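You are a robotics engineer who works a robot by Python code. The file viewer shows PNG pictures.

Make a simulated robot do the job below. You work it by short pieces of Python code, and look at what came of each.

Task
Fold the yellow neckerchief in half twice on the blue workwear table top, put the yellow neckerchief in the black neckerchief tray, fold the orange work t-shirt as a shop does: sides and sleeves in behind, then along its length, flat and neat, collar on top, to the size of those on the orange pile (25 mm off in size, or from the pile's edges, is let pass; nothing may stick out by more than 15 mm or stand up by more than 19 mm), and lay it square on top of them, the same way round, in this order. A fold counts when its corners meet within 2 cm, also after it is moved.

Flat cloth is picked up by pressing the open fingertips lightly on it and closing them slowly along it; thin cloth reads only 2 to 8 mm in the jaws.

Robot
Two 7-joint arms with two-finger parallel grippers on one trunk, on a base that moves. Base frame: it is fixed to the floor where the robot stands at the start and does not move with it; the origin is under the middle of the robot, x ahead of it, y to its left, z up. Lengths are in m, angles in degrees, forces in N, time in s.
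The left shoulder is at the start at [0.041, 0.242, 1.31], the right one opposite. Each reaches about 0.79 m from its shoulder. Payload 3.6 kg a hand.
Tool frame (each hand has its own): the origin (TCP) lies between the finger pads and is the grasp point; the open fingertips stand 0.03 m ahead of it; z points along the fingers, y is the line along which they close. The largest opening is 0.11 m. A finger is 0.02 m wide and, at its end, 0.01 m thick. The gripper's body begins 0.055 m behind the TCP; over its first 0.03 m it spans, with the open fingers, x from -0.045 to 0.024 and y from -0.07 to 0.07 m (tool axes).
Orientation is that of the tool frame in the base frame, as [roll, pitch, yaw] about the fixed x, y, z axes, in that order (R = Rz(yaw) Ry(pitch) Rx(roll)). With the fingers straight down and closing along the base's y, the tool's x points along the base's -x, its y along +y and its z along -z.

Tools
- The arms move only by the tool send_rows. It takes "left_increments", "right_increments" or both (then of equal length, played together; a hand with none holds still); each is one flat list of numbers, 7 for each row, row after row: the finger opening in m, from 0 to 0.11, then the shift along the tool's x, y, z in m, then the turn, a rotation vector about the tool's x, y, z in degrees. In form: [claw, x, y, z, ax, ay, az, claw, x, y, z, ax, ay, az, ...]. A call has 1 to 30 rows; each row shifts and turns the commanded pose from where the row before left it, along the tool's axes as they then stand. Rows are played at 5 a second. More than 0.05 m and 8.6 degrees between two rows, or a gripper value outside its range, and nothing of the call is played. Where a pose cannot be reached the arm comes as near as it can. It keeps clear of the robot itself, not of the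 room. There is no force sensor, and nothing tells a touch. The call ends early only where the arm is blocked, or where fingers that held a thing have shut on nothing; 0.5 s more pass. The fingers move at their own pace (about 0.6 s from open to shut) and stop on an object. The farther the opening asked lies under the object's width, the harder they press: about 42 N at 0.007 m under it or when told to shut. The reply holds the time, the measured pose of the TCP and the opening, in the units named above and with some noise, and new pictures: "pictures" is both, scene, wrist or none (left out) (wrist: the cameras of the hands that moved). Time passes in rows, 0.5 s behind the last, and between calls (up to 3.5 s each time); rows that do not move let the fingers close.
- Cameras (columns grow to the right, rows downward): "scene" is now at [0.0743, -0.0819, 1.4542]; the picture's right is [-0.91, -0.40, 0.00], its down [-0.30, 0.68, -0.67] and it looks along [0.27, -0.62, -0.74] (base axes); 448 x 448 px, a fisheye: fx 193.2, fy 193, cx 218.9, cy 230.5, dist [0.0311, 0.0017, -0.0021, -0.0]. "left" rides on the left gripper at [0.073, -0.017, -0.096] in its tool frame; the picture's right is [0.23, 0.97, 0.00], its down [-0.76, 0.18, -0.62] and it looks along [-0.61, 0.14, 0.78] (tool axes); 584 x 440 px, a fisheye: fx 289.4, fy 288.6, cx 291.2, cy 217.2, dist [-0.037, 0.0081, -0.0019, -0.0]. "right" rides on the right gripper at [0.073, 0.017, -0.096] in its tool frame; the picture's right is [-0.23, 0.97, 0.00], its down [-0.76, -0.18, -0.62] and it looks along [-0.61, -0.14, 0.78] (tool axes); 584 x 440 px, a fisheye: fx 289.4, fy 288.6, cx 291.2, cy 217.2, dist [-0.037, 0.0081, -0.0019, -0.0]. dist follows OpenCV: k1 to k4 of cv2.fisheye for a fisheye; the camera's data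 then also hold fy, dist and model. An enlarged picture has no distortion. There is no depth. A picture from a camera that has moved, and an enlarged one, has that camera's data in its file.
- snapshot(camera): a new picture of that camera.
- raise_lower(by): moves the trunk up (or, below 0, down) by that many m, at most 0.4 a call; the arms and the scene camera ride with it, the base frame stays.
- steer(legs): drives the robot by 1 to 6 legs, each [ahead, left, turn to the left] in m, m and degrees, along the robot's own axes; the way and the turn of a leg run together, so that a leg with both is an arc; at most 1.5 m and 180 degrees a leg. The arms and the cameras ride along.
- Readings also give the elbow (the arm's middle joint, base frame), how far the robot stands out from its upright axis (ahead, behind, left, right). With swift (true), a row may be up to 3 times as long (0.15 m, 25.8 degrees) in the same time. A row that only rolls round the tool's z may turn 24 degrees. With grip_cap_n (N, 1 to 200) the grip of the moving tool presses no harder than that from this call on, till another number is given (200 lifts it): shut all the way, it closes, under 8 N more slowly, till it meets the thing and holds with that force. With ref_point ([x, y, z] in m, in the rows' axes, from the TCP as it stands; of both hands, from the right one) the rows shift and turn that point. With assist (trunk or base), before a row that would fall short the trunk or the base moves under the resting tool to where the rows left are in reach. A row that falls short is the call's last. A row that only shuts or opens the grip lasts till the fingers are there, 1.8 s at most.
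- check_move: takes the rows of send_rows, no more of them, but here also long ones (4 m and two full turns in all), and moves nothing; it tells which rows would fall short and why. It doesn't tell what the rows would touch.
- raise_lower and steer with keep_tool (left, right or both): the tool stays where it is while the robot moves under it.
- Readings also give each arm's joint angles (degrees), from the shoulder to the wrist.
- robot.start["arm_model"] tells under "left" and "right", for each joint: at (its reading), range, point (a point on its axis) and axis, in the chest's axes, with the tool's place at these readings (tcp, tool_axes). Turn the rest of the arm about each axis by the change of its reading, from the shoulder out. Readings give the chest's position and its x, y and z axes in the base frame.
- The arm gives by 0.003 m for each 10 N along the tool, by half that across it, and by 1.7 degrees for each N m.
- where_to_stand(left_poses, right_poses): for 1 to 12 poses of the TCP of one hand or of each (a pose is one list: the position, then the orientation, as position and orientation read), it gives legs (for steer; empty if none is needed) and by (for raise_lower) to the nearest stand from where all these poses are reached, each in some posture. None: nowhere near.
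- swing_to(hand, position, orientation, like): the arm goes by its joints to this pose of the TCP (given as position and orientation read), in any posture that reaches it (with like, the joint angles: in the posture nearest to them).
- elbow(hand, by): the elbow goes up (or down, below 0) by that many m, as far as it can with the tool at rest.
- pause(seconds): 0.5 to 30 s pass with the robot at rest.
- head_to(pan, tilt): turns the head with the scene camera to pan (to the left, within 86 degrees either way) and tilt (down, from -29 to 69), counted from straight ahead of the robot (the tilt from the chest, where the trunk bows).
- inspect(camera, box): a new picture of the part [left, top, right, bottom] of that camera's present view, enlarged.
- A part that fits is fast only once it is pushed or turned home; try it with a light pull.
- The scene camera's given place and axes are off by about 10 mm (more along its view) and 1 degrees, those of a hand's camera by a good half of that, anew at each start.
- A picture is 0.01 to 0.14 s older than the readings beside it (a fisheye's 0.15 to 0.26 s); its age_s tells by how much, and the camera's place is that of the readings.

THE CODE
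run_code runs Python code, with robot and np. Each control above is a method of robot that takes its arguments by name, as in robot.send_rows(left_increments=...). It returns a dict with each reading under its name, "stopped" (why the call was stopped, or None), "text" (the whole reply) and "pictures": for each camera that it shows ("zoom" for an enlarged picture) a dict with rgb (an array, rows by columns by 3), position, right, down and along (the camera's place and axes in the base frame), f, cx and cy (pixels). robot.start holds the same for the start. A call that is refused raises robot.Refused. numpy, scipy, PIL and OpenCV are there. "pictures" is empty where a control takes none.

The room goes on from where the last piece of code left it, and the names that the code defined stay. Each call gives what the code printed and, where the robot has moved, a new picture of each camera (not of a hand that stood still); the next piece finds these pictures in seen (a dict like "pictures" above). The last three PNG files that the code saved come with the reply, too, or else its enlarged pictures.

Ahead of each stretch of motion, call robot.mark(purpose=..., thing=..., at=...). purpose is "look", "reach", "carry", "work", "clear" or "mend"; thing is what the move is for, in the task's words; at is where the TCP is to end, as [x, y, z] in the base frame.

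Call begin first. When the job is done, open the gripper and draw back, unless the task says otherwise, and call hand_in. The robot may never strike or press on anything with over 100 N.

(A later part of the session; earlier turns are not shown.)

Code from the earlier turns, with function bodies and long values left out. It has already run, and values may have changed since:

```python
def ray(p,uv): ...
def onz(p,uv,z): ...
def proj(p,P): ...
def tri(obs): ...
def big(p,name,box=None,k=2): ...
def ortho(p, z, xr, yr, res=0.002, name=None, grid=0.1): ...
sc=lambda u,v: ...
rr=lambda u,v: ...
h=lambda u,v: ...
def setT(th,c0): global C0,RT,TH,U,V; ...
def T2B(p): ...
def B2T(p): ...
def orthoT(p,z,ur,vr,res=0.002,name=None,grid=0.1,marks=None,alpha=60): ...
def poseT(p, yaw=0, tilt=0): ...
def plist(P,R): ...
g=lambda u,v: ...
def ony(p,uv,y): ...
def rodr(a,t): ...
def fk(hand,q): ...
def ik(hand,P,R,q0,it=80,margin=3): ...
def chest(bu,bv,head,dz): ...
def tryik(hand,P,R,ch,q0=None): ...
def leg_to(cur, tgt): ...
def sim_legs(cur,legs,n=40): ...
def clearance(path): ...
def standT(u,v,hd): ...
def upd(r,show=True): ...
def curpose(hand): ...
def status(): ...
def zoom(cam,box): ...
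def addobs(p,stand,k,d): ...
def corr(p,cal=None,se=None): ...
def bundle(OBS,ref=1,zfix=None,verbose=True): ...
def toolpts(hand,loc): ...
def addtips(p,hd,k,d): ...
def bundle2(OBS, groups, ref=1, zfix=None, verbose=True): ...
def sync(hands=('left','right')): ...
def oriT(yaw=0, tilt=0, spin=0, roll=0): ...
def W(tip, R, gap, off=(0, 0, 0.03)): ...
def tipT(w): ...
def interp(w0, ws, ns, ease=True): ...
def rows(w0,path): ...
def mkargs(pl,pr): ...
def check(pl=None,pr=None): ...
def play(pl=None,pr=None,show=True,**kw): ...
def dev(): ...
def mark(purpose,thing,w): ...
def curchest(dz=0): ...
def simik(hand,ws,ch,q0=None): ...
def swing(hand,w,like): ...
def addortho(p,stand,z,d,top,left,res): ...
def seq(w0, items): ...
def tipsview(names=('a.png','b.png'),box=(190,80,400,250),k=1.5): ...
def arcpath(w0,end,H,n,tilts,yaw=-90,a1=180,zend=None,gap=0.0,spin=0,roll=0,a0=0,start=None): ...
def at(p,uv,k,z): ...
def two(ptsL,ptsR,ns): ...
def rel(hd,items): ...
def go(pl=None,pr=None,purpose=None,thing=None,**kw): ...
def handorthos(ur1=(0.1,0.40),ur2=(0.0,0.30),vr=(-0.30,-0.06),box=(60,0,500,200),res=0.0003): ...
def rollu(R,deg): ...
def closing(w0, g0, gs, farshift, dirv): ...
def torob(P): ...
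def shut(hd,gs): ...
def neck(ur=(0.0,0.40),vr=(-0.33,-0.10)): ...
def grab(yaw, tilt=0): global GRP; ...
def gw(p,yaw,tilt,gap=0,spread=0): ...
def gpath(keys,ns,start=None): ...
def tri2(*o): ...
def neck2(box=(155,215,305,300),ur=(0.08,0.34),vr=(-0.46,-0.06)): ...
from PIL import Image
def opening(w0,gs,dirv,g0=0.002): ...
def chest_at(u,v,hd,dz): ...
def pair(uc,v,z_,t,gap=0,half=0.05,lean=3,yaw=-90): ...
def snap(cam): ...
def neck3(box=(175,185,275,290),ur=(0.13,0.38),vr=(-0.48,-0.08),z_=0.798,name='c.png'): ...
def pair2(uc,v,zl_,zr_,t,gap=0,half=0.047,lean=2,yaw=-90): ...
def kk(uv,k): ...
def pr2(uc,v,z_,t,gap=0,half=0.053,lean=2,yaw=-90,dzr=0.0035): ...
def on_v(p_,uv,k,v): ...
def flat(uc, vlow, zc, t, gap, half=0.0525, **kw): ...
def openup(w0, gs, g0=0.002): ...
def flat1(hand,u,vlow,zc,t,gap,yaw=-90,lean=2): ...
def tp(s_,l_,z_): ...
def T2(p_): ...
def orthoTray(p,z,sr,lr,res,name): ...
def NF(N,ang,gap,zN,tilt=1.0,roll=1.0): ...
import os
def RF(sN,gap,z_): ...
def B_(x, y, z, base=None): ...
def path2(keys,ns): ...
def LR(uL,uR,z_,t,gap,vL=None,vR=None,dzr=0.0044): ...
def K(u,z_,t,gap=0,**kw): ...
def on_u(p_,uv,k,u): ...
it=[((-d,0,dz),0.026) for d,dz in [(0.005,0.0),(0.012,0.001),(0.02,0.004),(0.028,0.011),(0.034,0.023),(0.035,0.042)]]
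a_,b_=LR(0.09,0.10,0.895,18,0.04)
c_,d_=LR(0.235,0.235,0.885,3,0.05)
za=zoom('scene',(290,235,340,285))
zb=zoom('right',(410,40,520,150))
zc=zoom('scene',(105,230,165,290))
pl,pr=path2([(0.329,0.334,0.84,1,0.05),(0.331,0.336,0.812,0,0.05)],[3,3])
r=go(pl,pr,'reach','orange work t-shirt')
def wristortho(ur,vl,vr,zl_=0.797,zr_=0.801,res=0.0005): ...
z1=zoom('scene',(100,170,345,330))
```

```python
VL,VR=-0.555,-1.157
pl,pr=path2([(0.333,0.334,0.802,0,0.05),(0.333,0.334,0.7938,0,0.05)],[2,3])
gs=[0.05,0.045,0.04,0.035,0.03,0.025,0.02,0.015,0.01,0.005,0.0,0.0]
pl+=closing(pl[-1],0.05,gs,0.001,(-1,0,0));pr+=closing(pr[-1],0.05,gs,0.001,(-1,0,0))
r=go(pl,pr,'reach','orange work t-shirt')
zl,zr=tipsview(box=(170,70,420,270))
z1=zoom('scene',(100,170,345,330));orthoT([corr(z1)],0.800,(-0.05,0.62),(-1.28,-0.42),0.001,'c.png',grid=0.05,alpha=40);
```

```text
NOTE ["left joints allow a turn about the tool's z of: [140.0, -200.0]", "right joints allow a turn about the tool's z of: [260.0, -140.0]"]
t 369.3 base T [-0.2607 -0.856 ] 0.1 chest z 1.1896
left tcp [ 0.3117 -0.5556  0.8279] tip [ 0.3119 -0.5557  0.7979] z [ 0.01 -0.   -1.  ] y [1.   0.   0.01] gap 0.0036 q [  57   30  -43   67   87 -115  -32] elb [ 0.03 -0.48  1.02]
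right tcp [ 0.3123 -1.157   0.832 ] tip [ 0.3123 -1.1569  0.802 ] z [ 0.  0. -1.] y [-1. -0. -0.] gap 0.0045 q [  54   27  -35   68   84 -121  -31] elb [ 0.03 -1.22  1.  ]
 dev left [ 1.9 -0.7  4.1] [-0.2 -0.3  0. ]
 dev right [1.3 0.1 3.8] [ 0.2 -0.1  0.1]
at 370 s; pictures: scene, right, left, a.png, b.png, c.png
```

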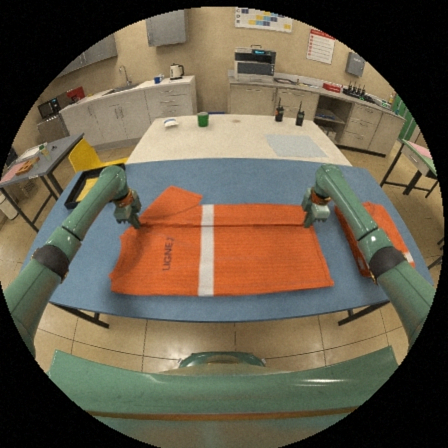

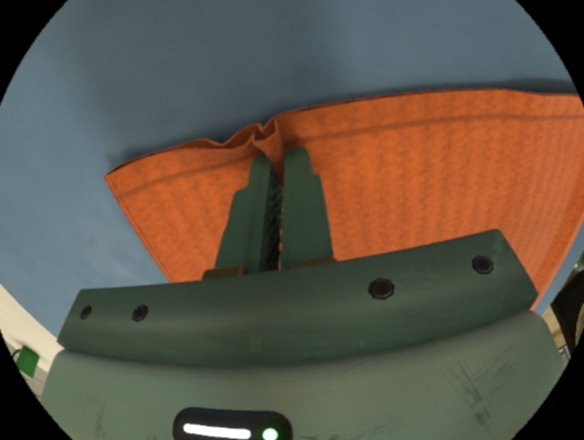

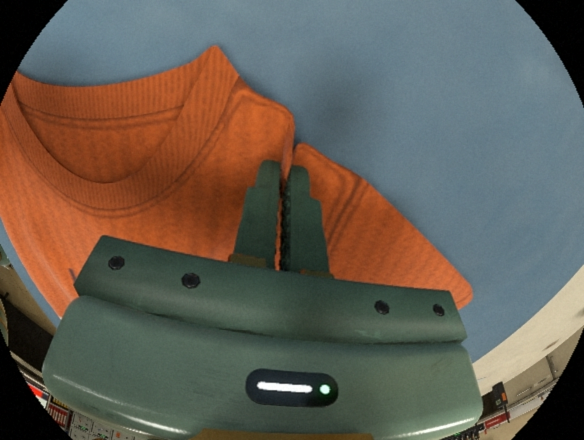

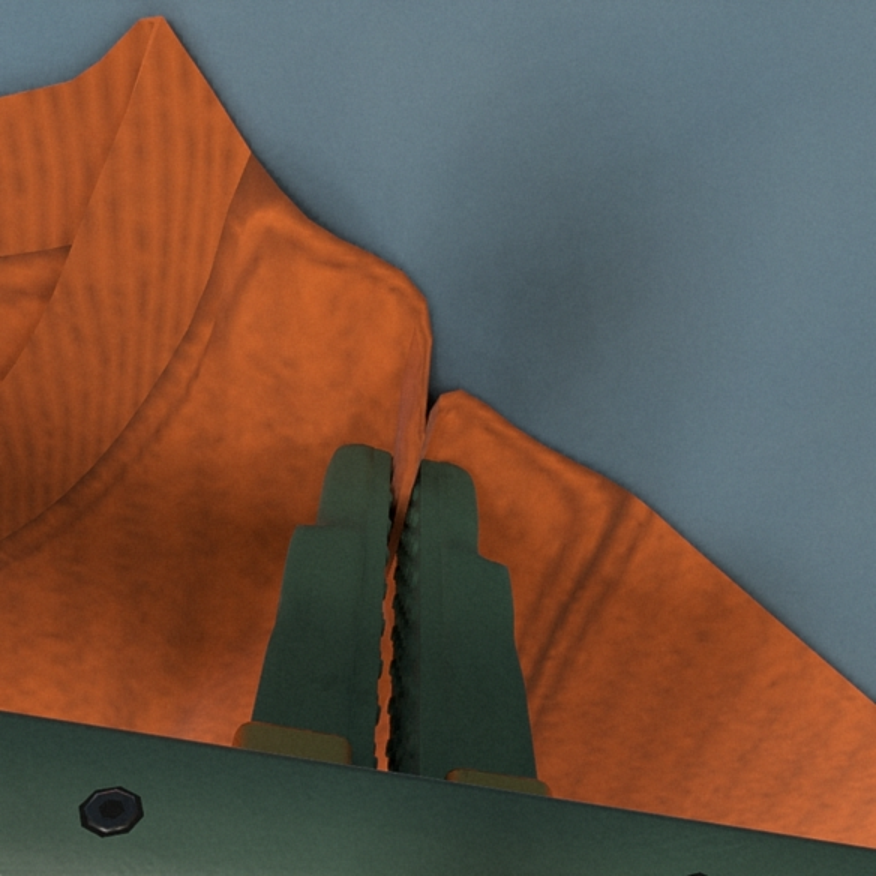

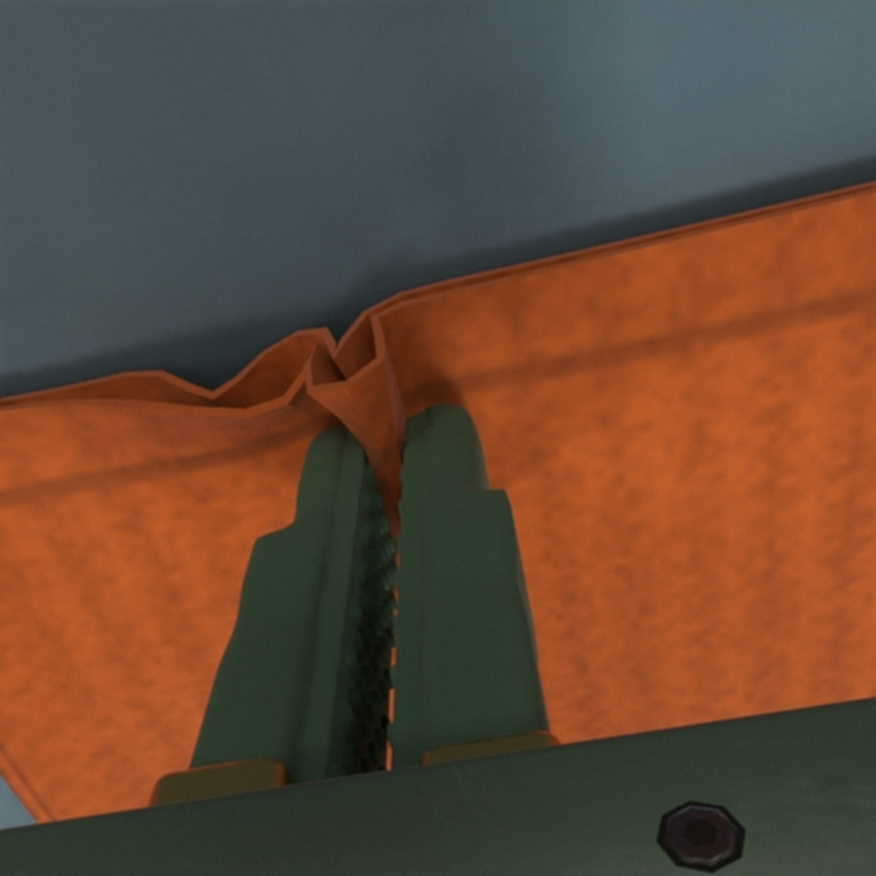

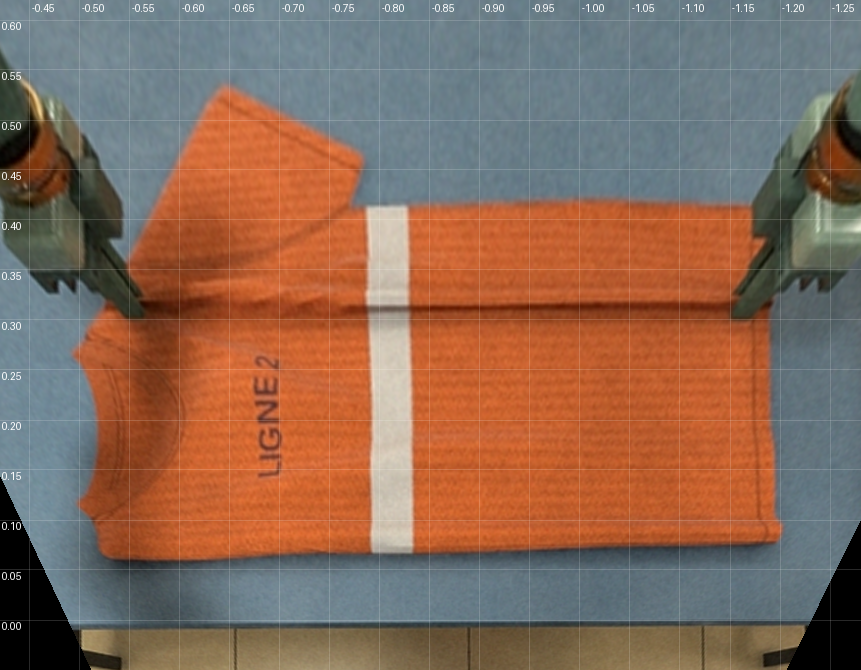

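```python
VL,VR=-0.5535,-1.1585
def K2(uL,zL,uR,zR,t,gap=0): return (uL,uR,zL,t,gap,None,None,zR-zL+0.0044)
keys=[K2(0.307,0.812,0.308,0.812,0),K2(0.26,0.90,0.264,0.895,0),K2(0.2,0.98,0.209,0.972,-2),K2(0.138,1.036,0.151,1.025,-5),K2(0.068,1.049,0.085,1.037,-8)]
pl,pr=path2(keys,[2,5,5,5,6])
r=go(pl,pr,'work','orange work t-shirt')
zl,zr=tipsview(box=(100,10,480,290))
z1=zoom('scene',(60,120,390,350));big(z1,'c.png',None,2)
```

```text
NOTE ["left joints allow a turn about the tool's z of: [200.0, -180.0]", "right joints allow a turn about the tool's z of: [180.0, -200.0]"]
t 375.0 base T [-0.2607 -0.856 ] 0.1 chest z 1.1896
left tcp [ 0.0728 -0.5537  1.079 ] tip [ 0.0687 -0.5537  1.0493] z [-0.14 -0.   -0.99] y [ 0.99  0.   -0.14] gap 0.0036 q [  99   72  -74  130  160 -136   23] elb [-0.07 -0.33  1.2 ]
right tcp [ 0.09   -1.1581  1.0707] tip [ 0.0857 -1.1581  1.041 ] z [-0.14  0.   -0.99] y [-0.99  0.    0.14] gap 0.0043 q [  95   70  -71  127  158 -137   22] elb [-0.05 -1.38  1.19]
 dev left [ 0.7 -0.2  0.3] [ 0.  -0.2  0.1]
 dev right [ 0.7  0.4 -0.4] [ 0.   0.1 -0.1]
at 376 s; pictures: scene, right, left, a.png, b.png, c.png
```

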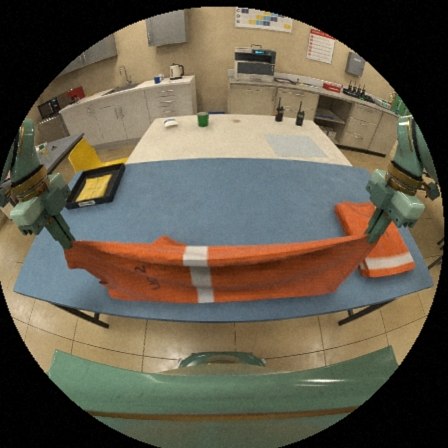

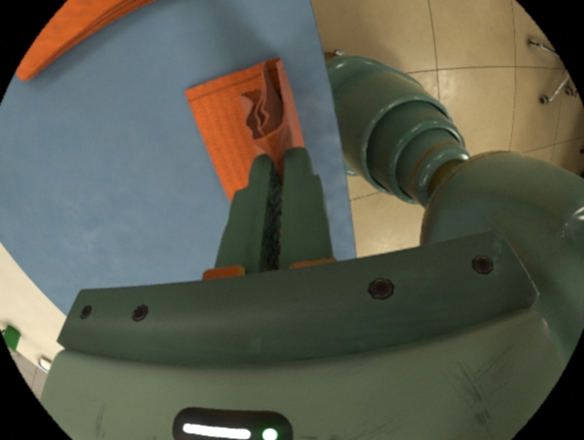

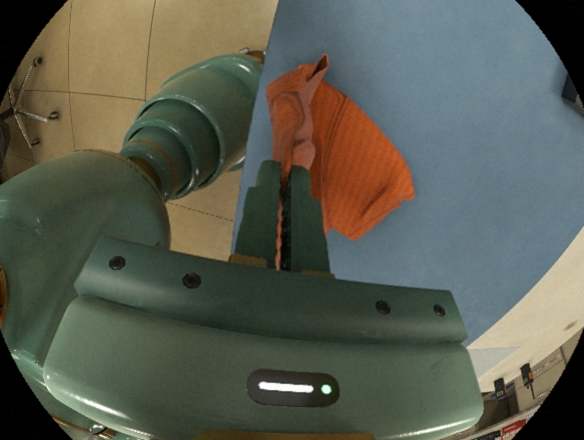

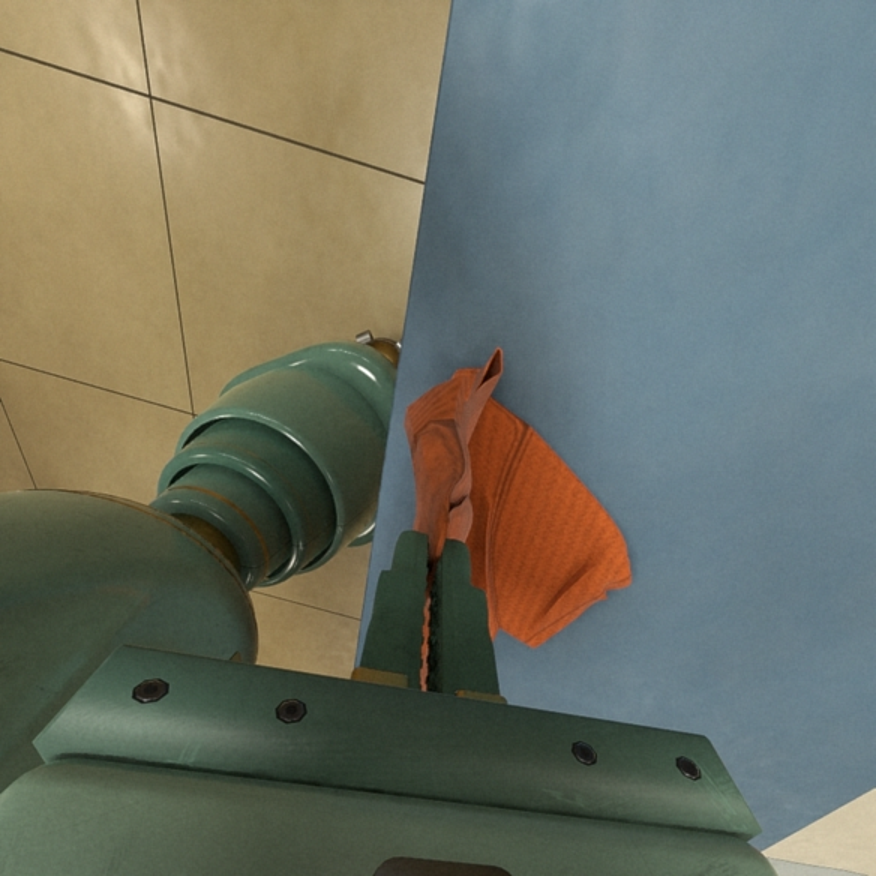

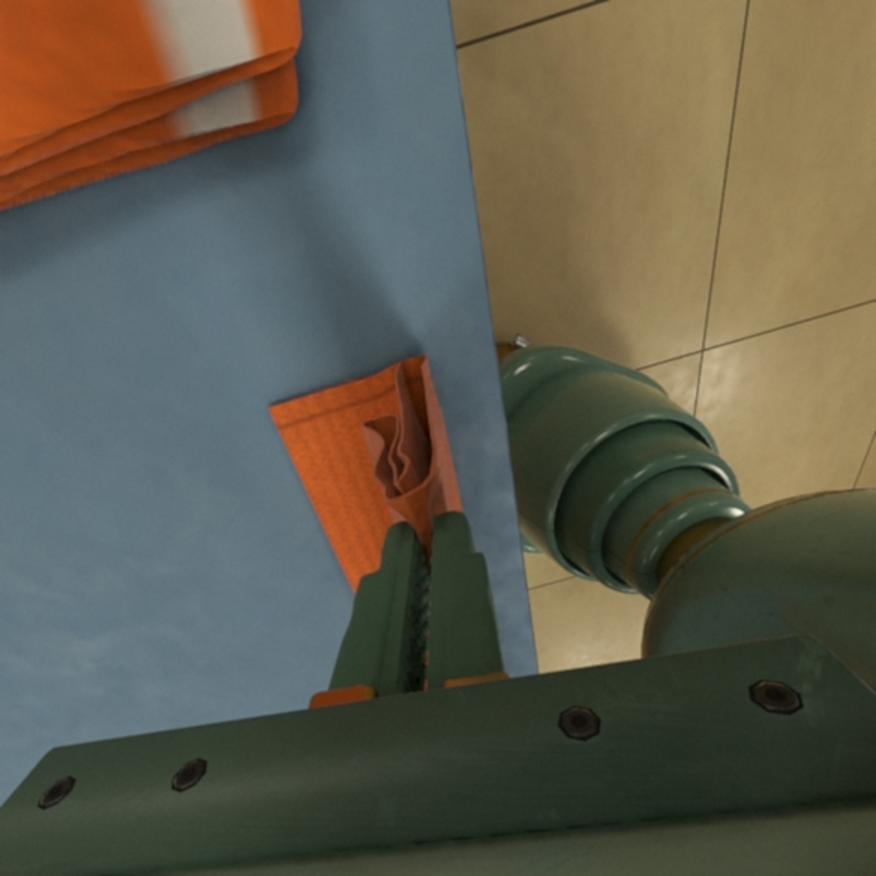

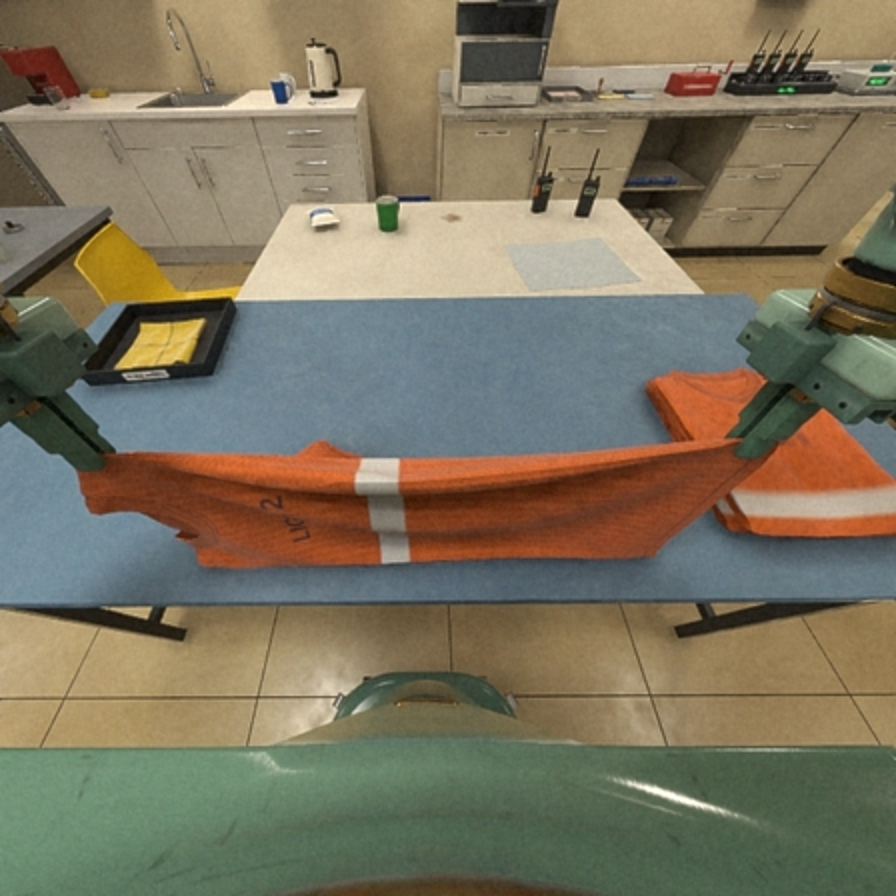

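```python
zl=zoom('left',(260,90,440,270));big(zl,'a.png',None,1.5)
zr=zoom('right',(170,40,350,220));big(zr,'b.png',None,1.5)
wristortho((0.0,0.40),(-0.83,-0.48),(-1.24,-1.03),0.799,0.803,0.0006)
```

```text
at 376 s; pictures: a.png, b.png, c.png
```

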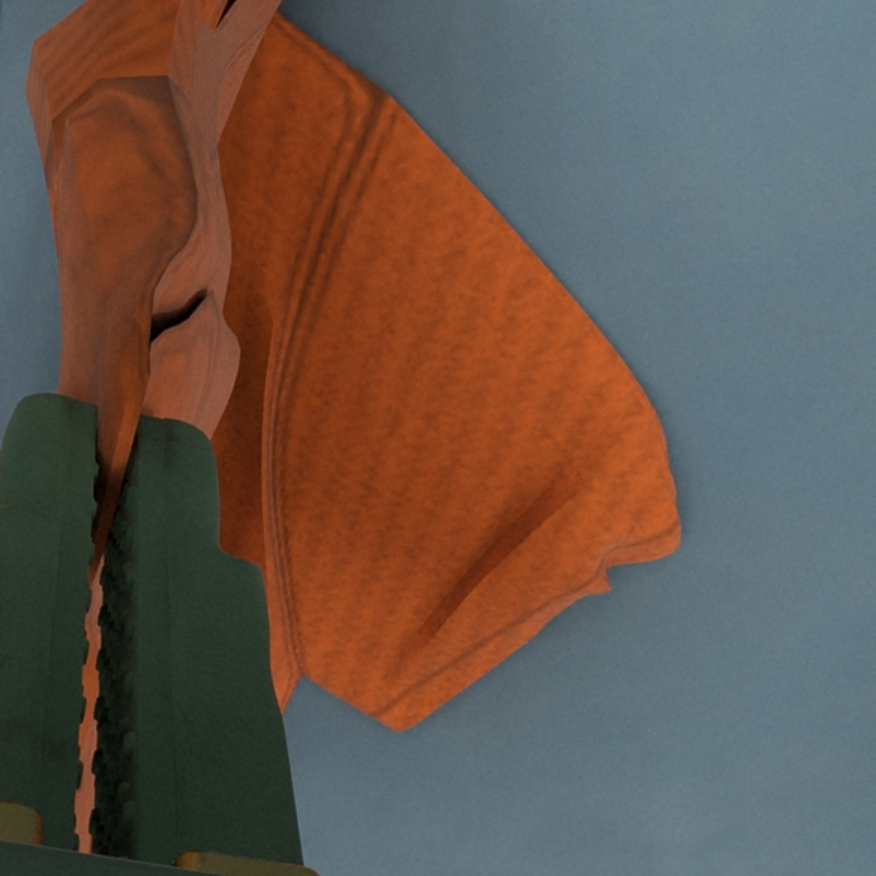

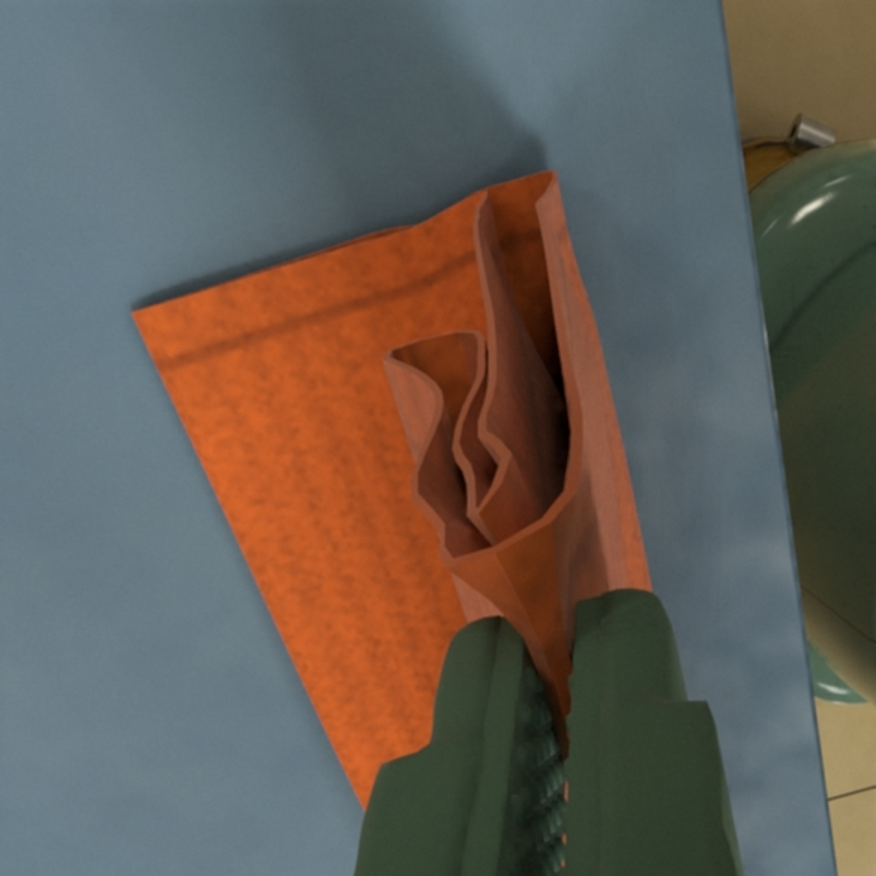

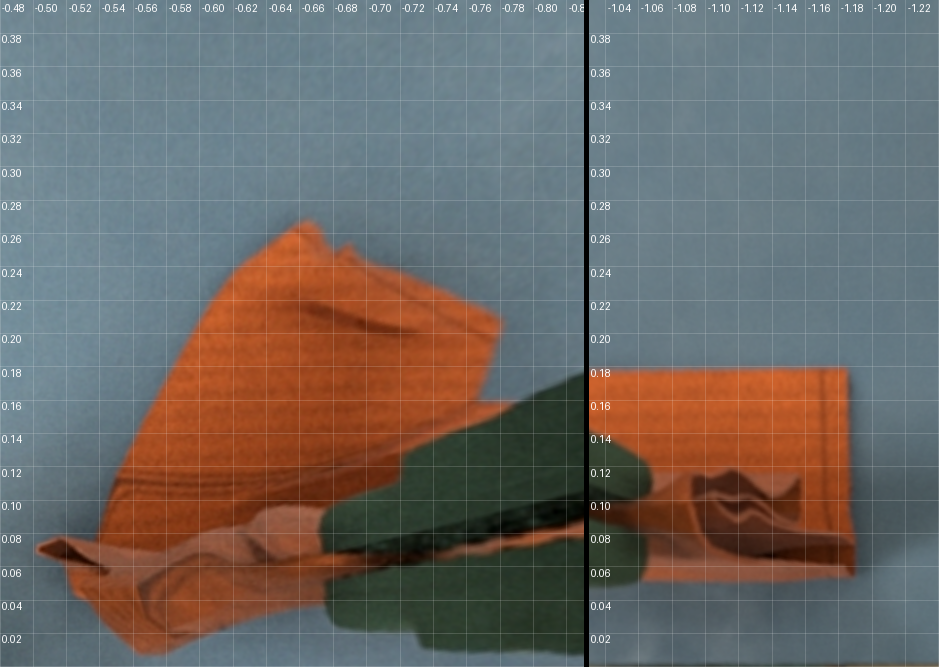

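```python
z1b=zoom('scene',(50,200,230,330));big(z1b,'a.png',None,2)
for uv in [(110,453),(200,455),(280,457),(380,459),(500,459),(600,451),(730,438)]:
    print(uv,on_u(z1,uv,2,0.075).round(3),on_u(z1,uv,2,0.09).round(3))
print('foot',at(z1,(205,567),2,0.805).round(3),at(z1,(400,563),2,0.805).round(3),at(z1,(655,556),2,0.805).round(3))
zl=zoom('left',(270,150,370,250));big(zl,'b.png',None,1.5);Image.new('RGB',(8,8)).save('c.png')
```

```text
(110, 453) [ 0.075 -0.564  1.054] [ 0.09  -0.539  1.032]
(200, 455) [ 0.075 -0.646  1.05 ] [ 0.09  -0.628  1.027]
(280, 457) [ 0.075 -0.72   1.046] [ 0.09  -0.708  1.023]
(380, 459) [ 0.075 -0.813  1.042] [ 0.09  -0.81   1.018]
(500, 459) [ 0.075 -0.927  1.041] [ 0.09  -0.934  1.017]
(600, 451) [ 0.075 -1.016  1.054] [ 0.09  -1.03   1.031]
(730, 438) [ 0.075 -1.121  1.073] [ 0.09  -1.144  1.052]
foot [ 0.042 -0.536  0.805] [ 0.047 -0.82   0.805] [ 0.056 -1.193  0.805]
at 376 s; pictures: a.png, b.png, c.png
```

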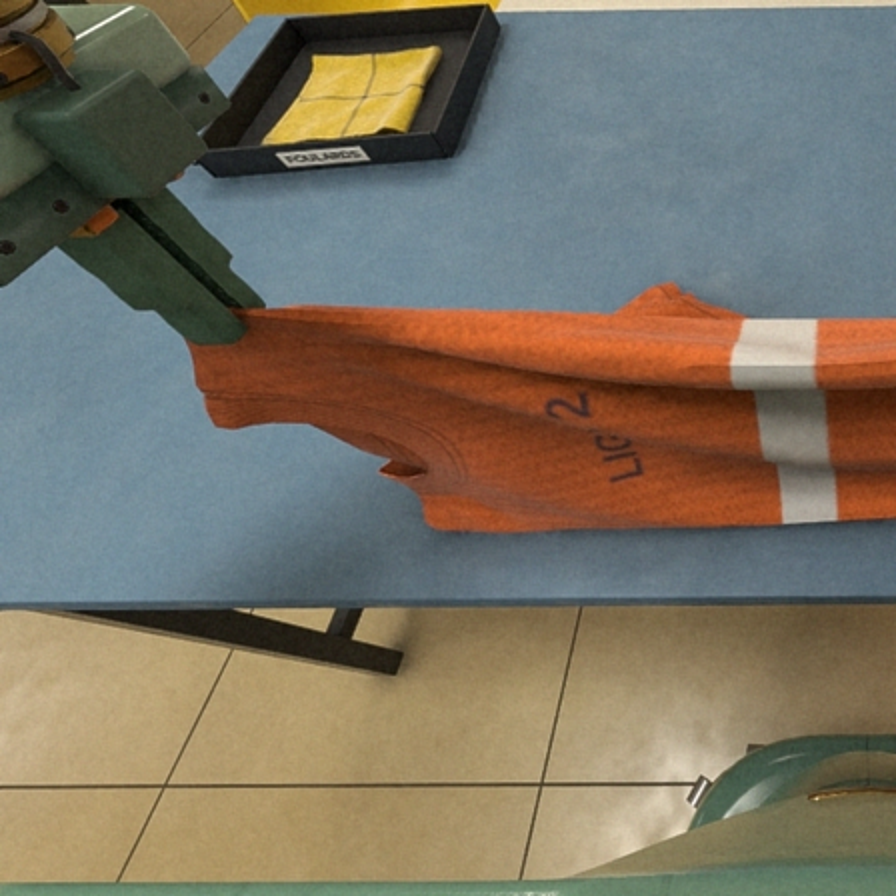

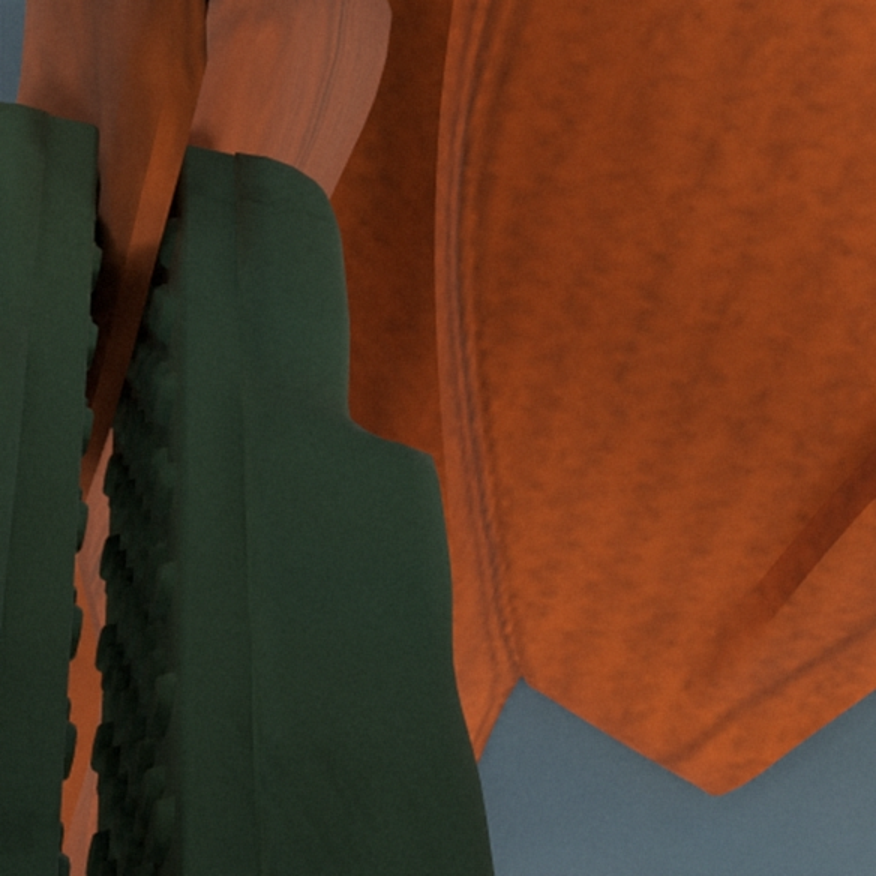

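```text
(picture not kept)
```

```python
VL,VR=-0.5515,-1.1605
keys=[K2(0.066,1.050,0.082,1.039,-8),K2(0.088,1.018,0.098,1.012,-9),K2(0.19,0.912,0.192,0.912,-11),K2(0.255,0.856,0.256,0.856,-12),K2(0.297,0.824,0.298,0.824,-13),K2(0.322,0.808,0.323,0.808,-13)]
pl,pr=path2(keys,[2,3,8,6,5,5])
r=go(pl,pr,'work','orange work t-shirt')
zl,zr=tipsview(box=(100,30,480,270))
z1=zoom('scene',(100,170,345,330));orthoT([corr(z1)],0.803,(-0.05,0.45),(-1.28,-0.42),0.001,'c.png',grid=0.05,alpha=40);
```

```text
NOTE ["left joints allow a turn about the tool's z of: [130.0, -210.0]", "right joints allow a turn about the tool's z of: [210.0, -130.0]"]
t 382.6 base T [-0.2607 -0.856 ] 0.1 chest z 1.1895
left tcp [ 0.3292 -0.5518  0.8372] tip [ 0.3224 -0.5517  0.808 ] z [-0.23  0.   -0.97] y [ 0.97 -0.   -0.23] gap 0.0036 q [  75   22  -66   36  106 -115  -41] elb [ 0.09 -0.52  1.08]
right tcp [ 0.3299 -1.1597  0.8417] tip [ 0.3233 -1.1597  0.8124] z [-0.22 -0.   -0.98] y [-0.98 -0.    0.22] gap 0.0043 q [  74   22  -61   38  103 -118  -39] elb [ 0.09 -1.19  1.08]
 dev left [ 0.4 -0.2 -0. ] [ 0.2  0.1 -0.2]
 dev right [0.3 0.8 0. ] [ 0.  -0.2  0. ]
at 383 s; pictures: scene, right, left, a.png, b.png, c.png
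```

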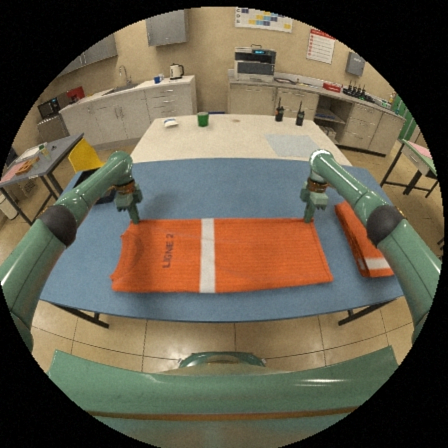

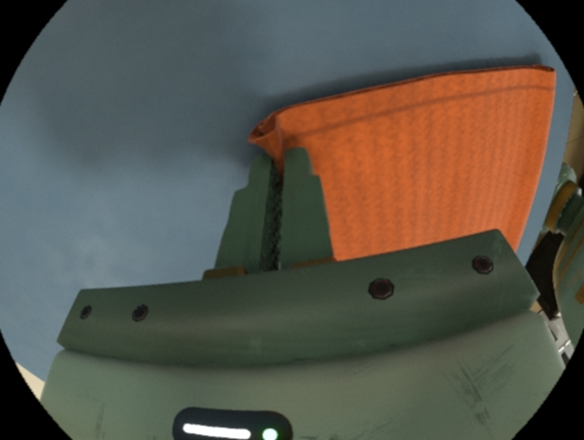

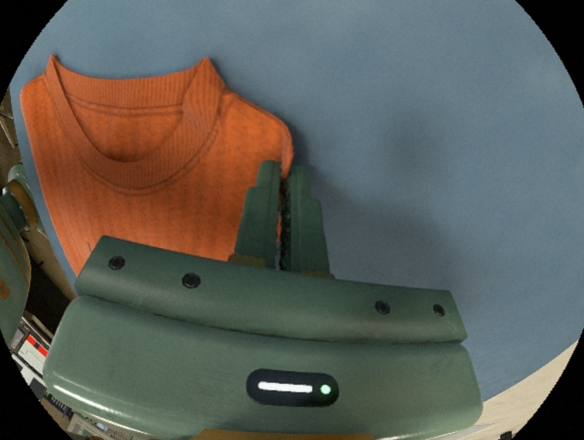

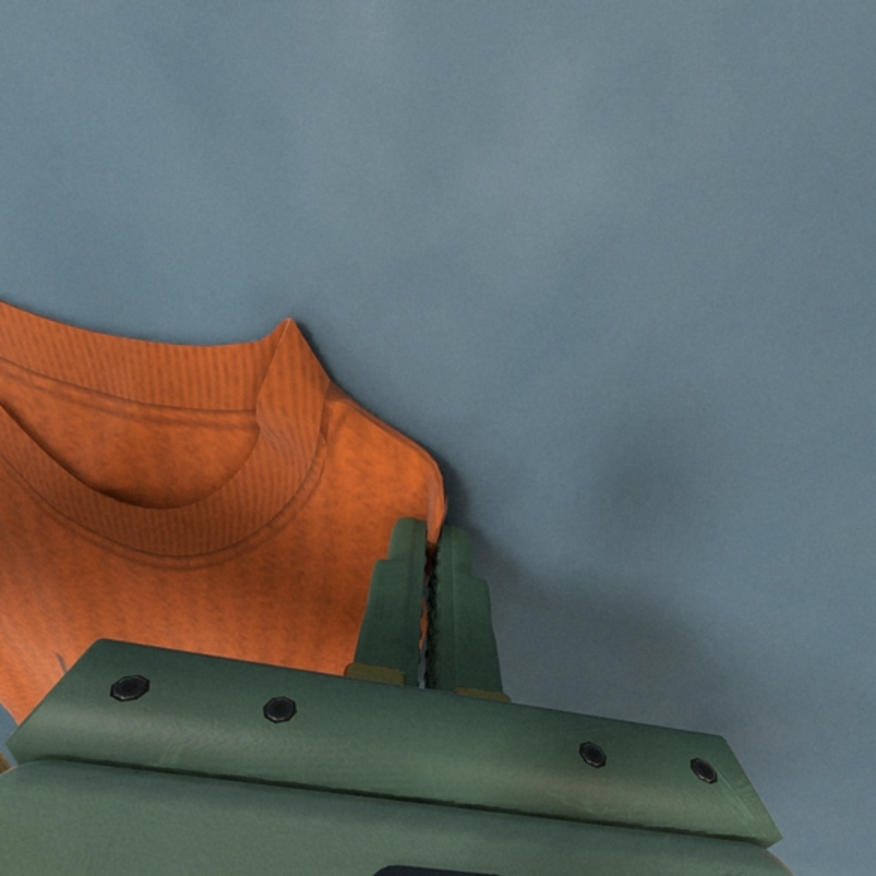

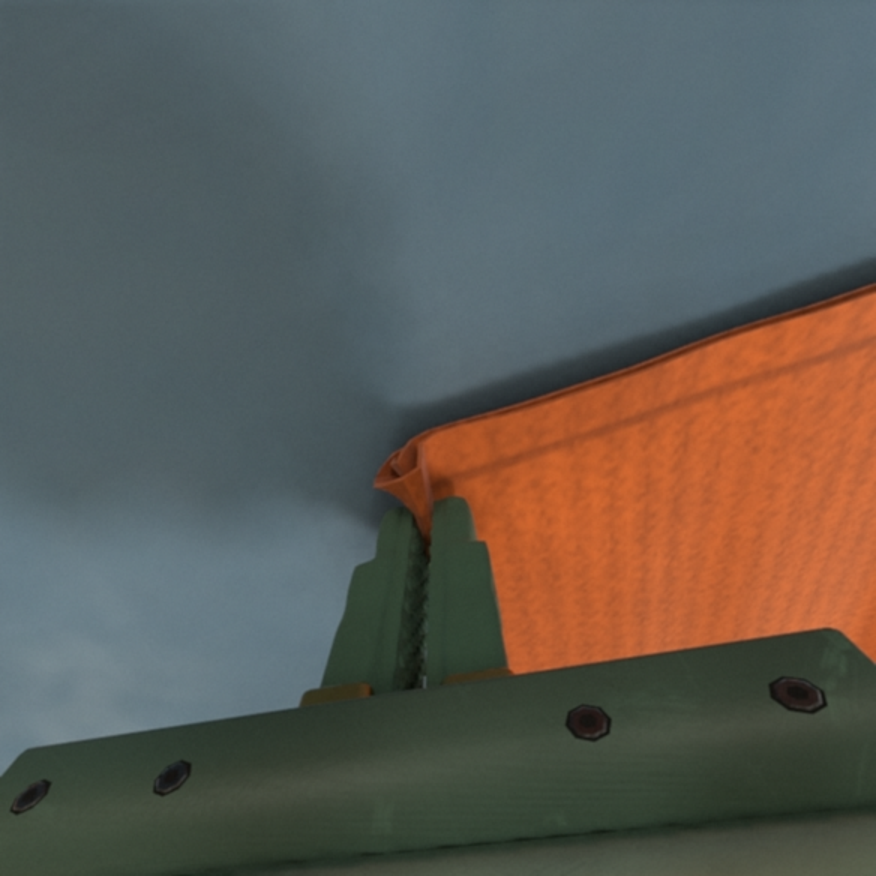

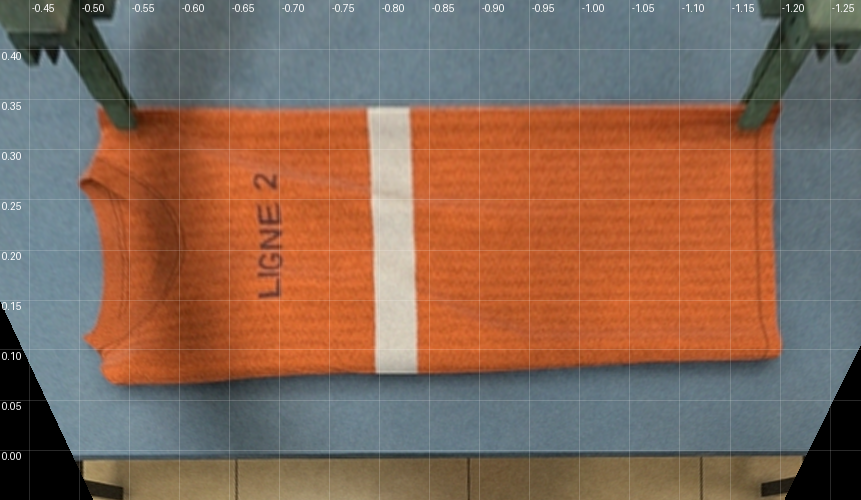

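```python
keys=[K2(0.323,0.806,0.324,0.806,-12,0.0),K2(0.328,0.806,0.329,0.806,-10,0.015),K2(0.337,0.807,0.338,0.807,-7,0.033),K2(0.339,0.812,0.340,0.812,-6,0.036),K2(0.335,0.84,0.336,0.84,-3,0.04),K2(0.30,0.89,0.32,0.89,2,0.05)]
pl,pr=path2(keys,[1,1,2,2,2,4])
r=go(pl,pr,'clear','orange work t-shirt')
zl,zr=tipsview(box=(40,20,540,270))
z1=zoom('scene',(100,170,345,330));orthoT([corr(z1)],0.803,(-0.05,0.45),(-1.28,-0.42),0.001,'c.png',grid=0.05,alpha=40);
```

```text
NOTE ["left joints allow a turn about the tool's z of: [160.0, -200.0]", "right joints allow a turn about the tool's z of: [200.0, -150.0]"]
t 385.5 base T [-0.2607 -0.856 ] 0.1 chest z 1.1895
left tcp [ 0.2989 -0.5514  0.919 ] tip [ 0.3    -0.5513  0.889 ] z [ 0.03  0.   -1.  ] y [ 1.   -0.    0.03] gap 0.0503 q [  74   44  -65   82  108 -113  -20] elb [ 0.04 -0.42  1.1 ]
right tcp [ 0.3194 -1.16    0.9242] tip [ 0.3205 -1.1601  0.8942] z [ 0.03 -0.   -1.  ] y [-1.    0.   -0.03] gap 0.0501 q [  72   39  -59   75  106 -118  -21] elb [ 0.05 -1.28  1.09]
 dev left [-0.   0.2 -1. ] [ 0.2 -0.  -0. ]
 dev right [ 0.5  0.4 -0.2] [-0.1  0.  -0.1]
at 385 s; pictures: scene, right, left, a.png, b.png, c.png
```

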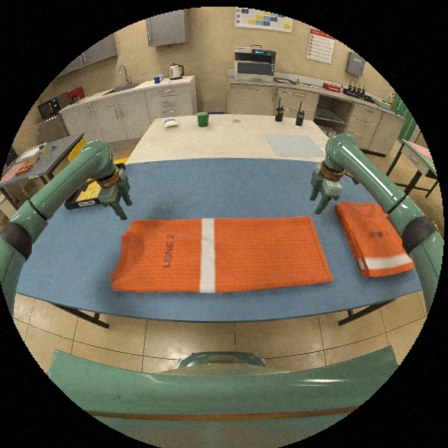

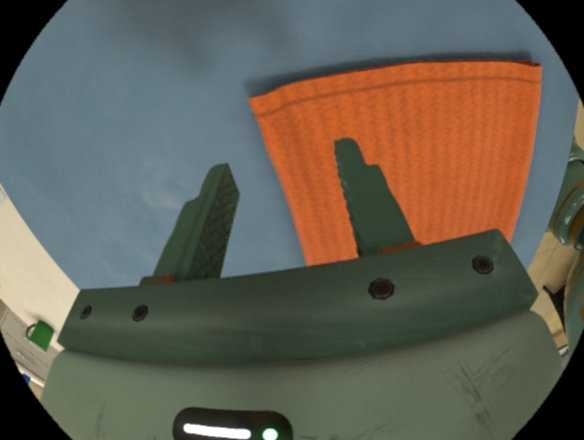

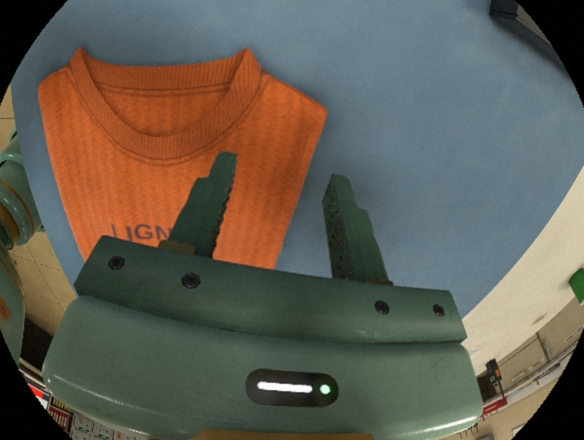

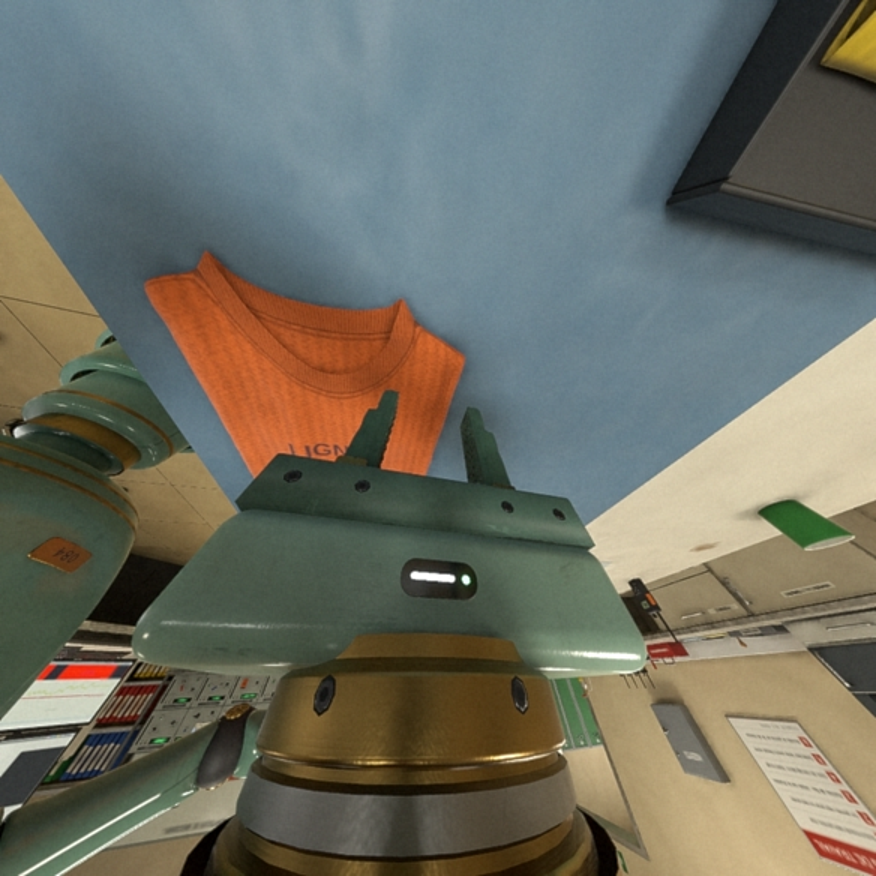

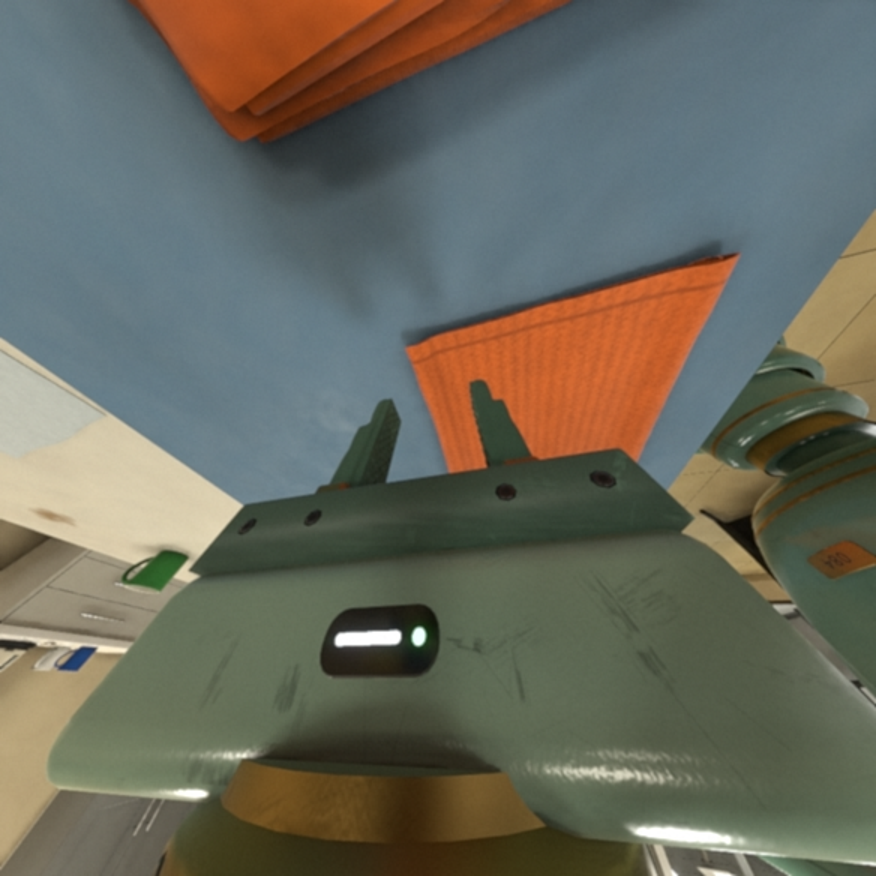

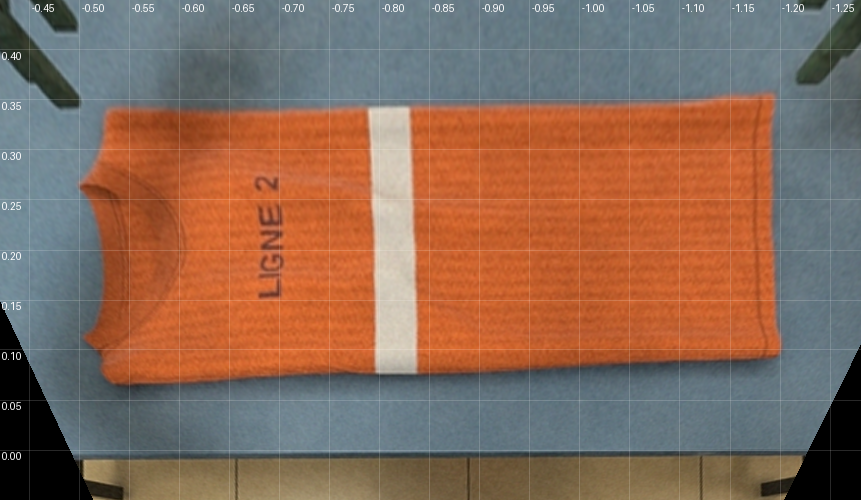

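```python
za=zoom('scene',(105,210,195,300));big(za,'a.png',None,2)
zb=zoom('left',(20,10,340,250));big(zb,'b.png',None,1.5)
zc=zoom('scene',(255,205,345,295));big(zc,'c.png',None,2)
```

```text
at 385 s; pictures: a.png, b.png, c.png
```

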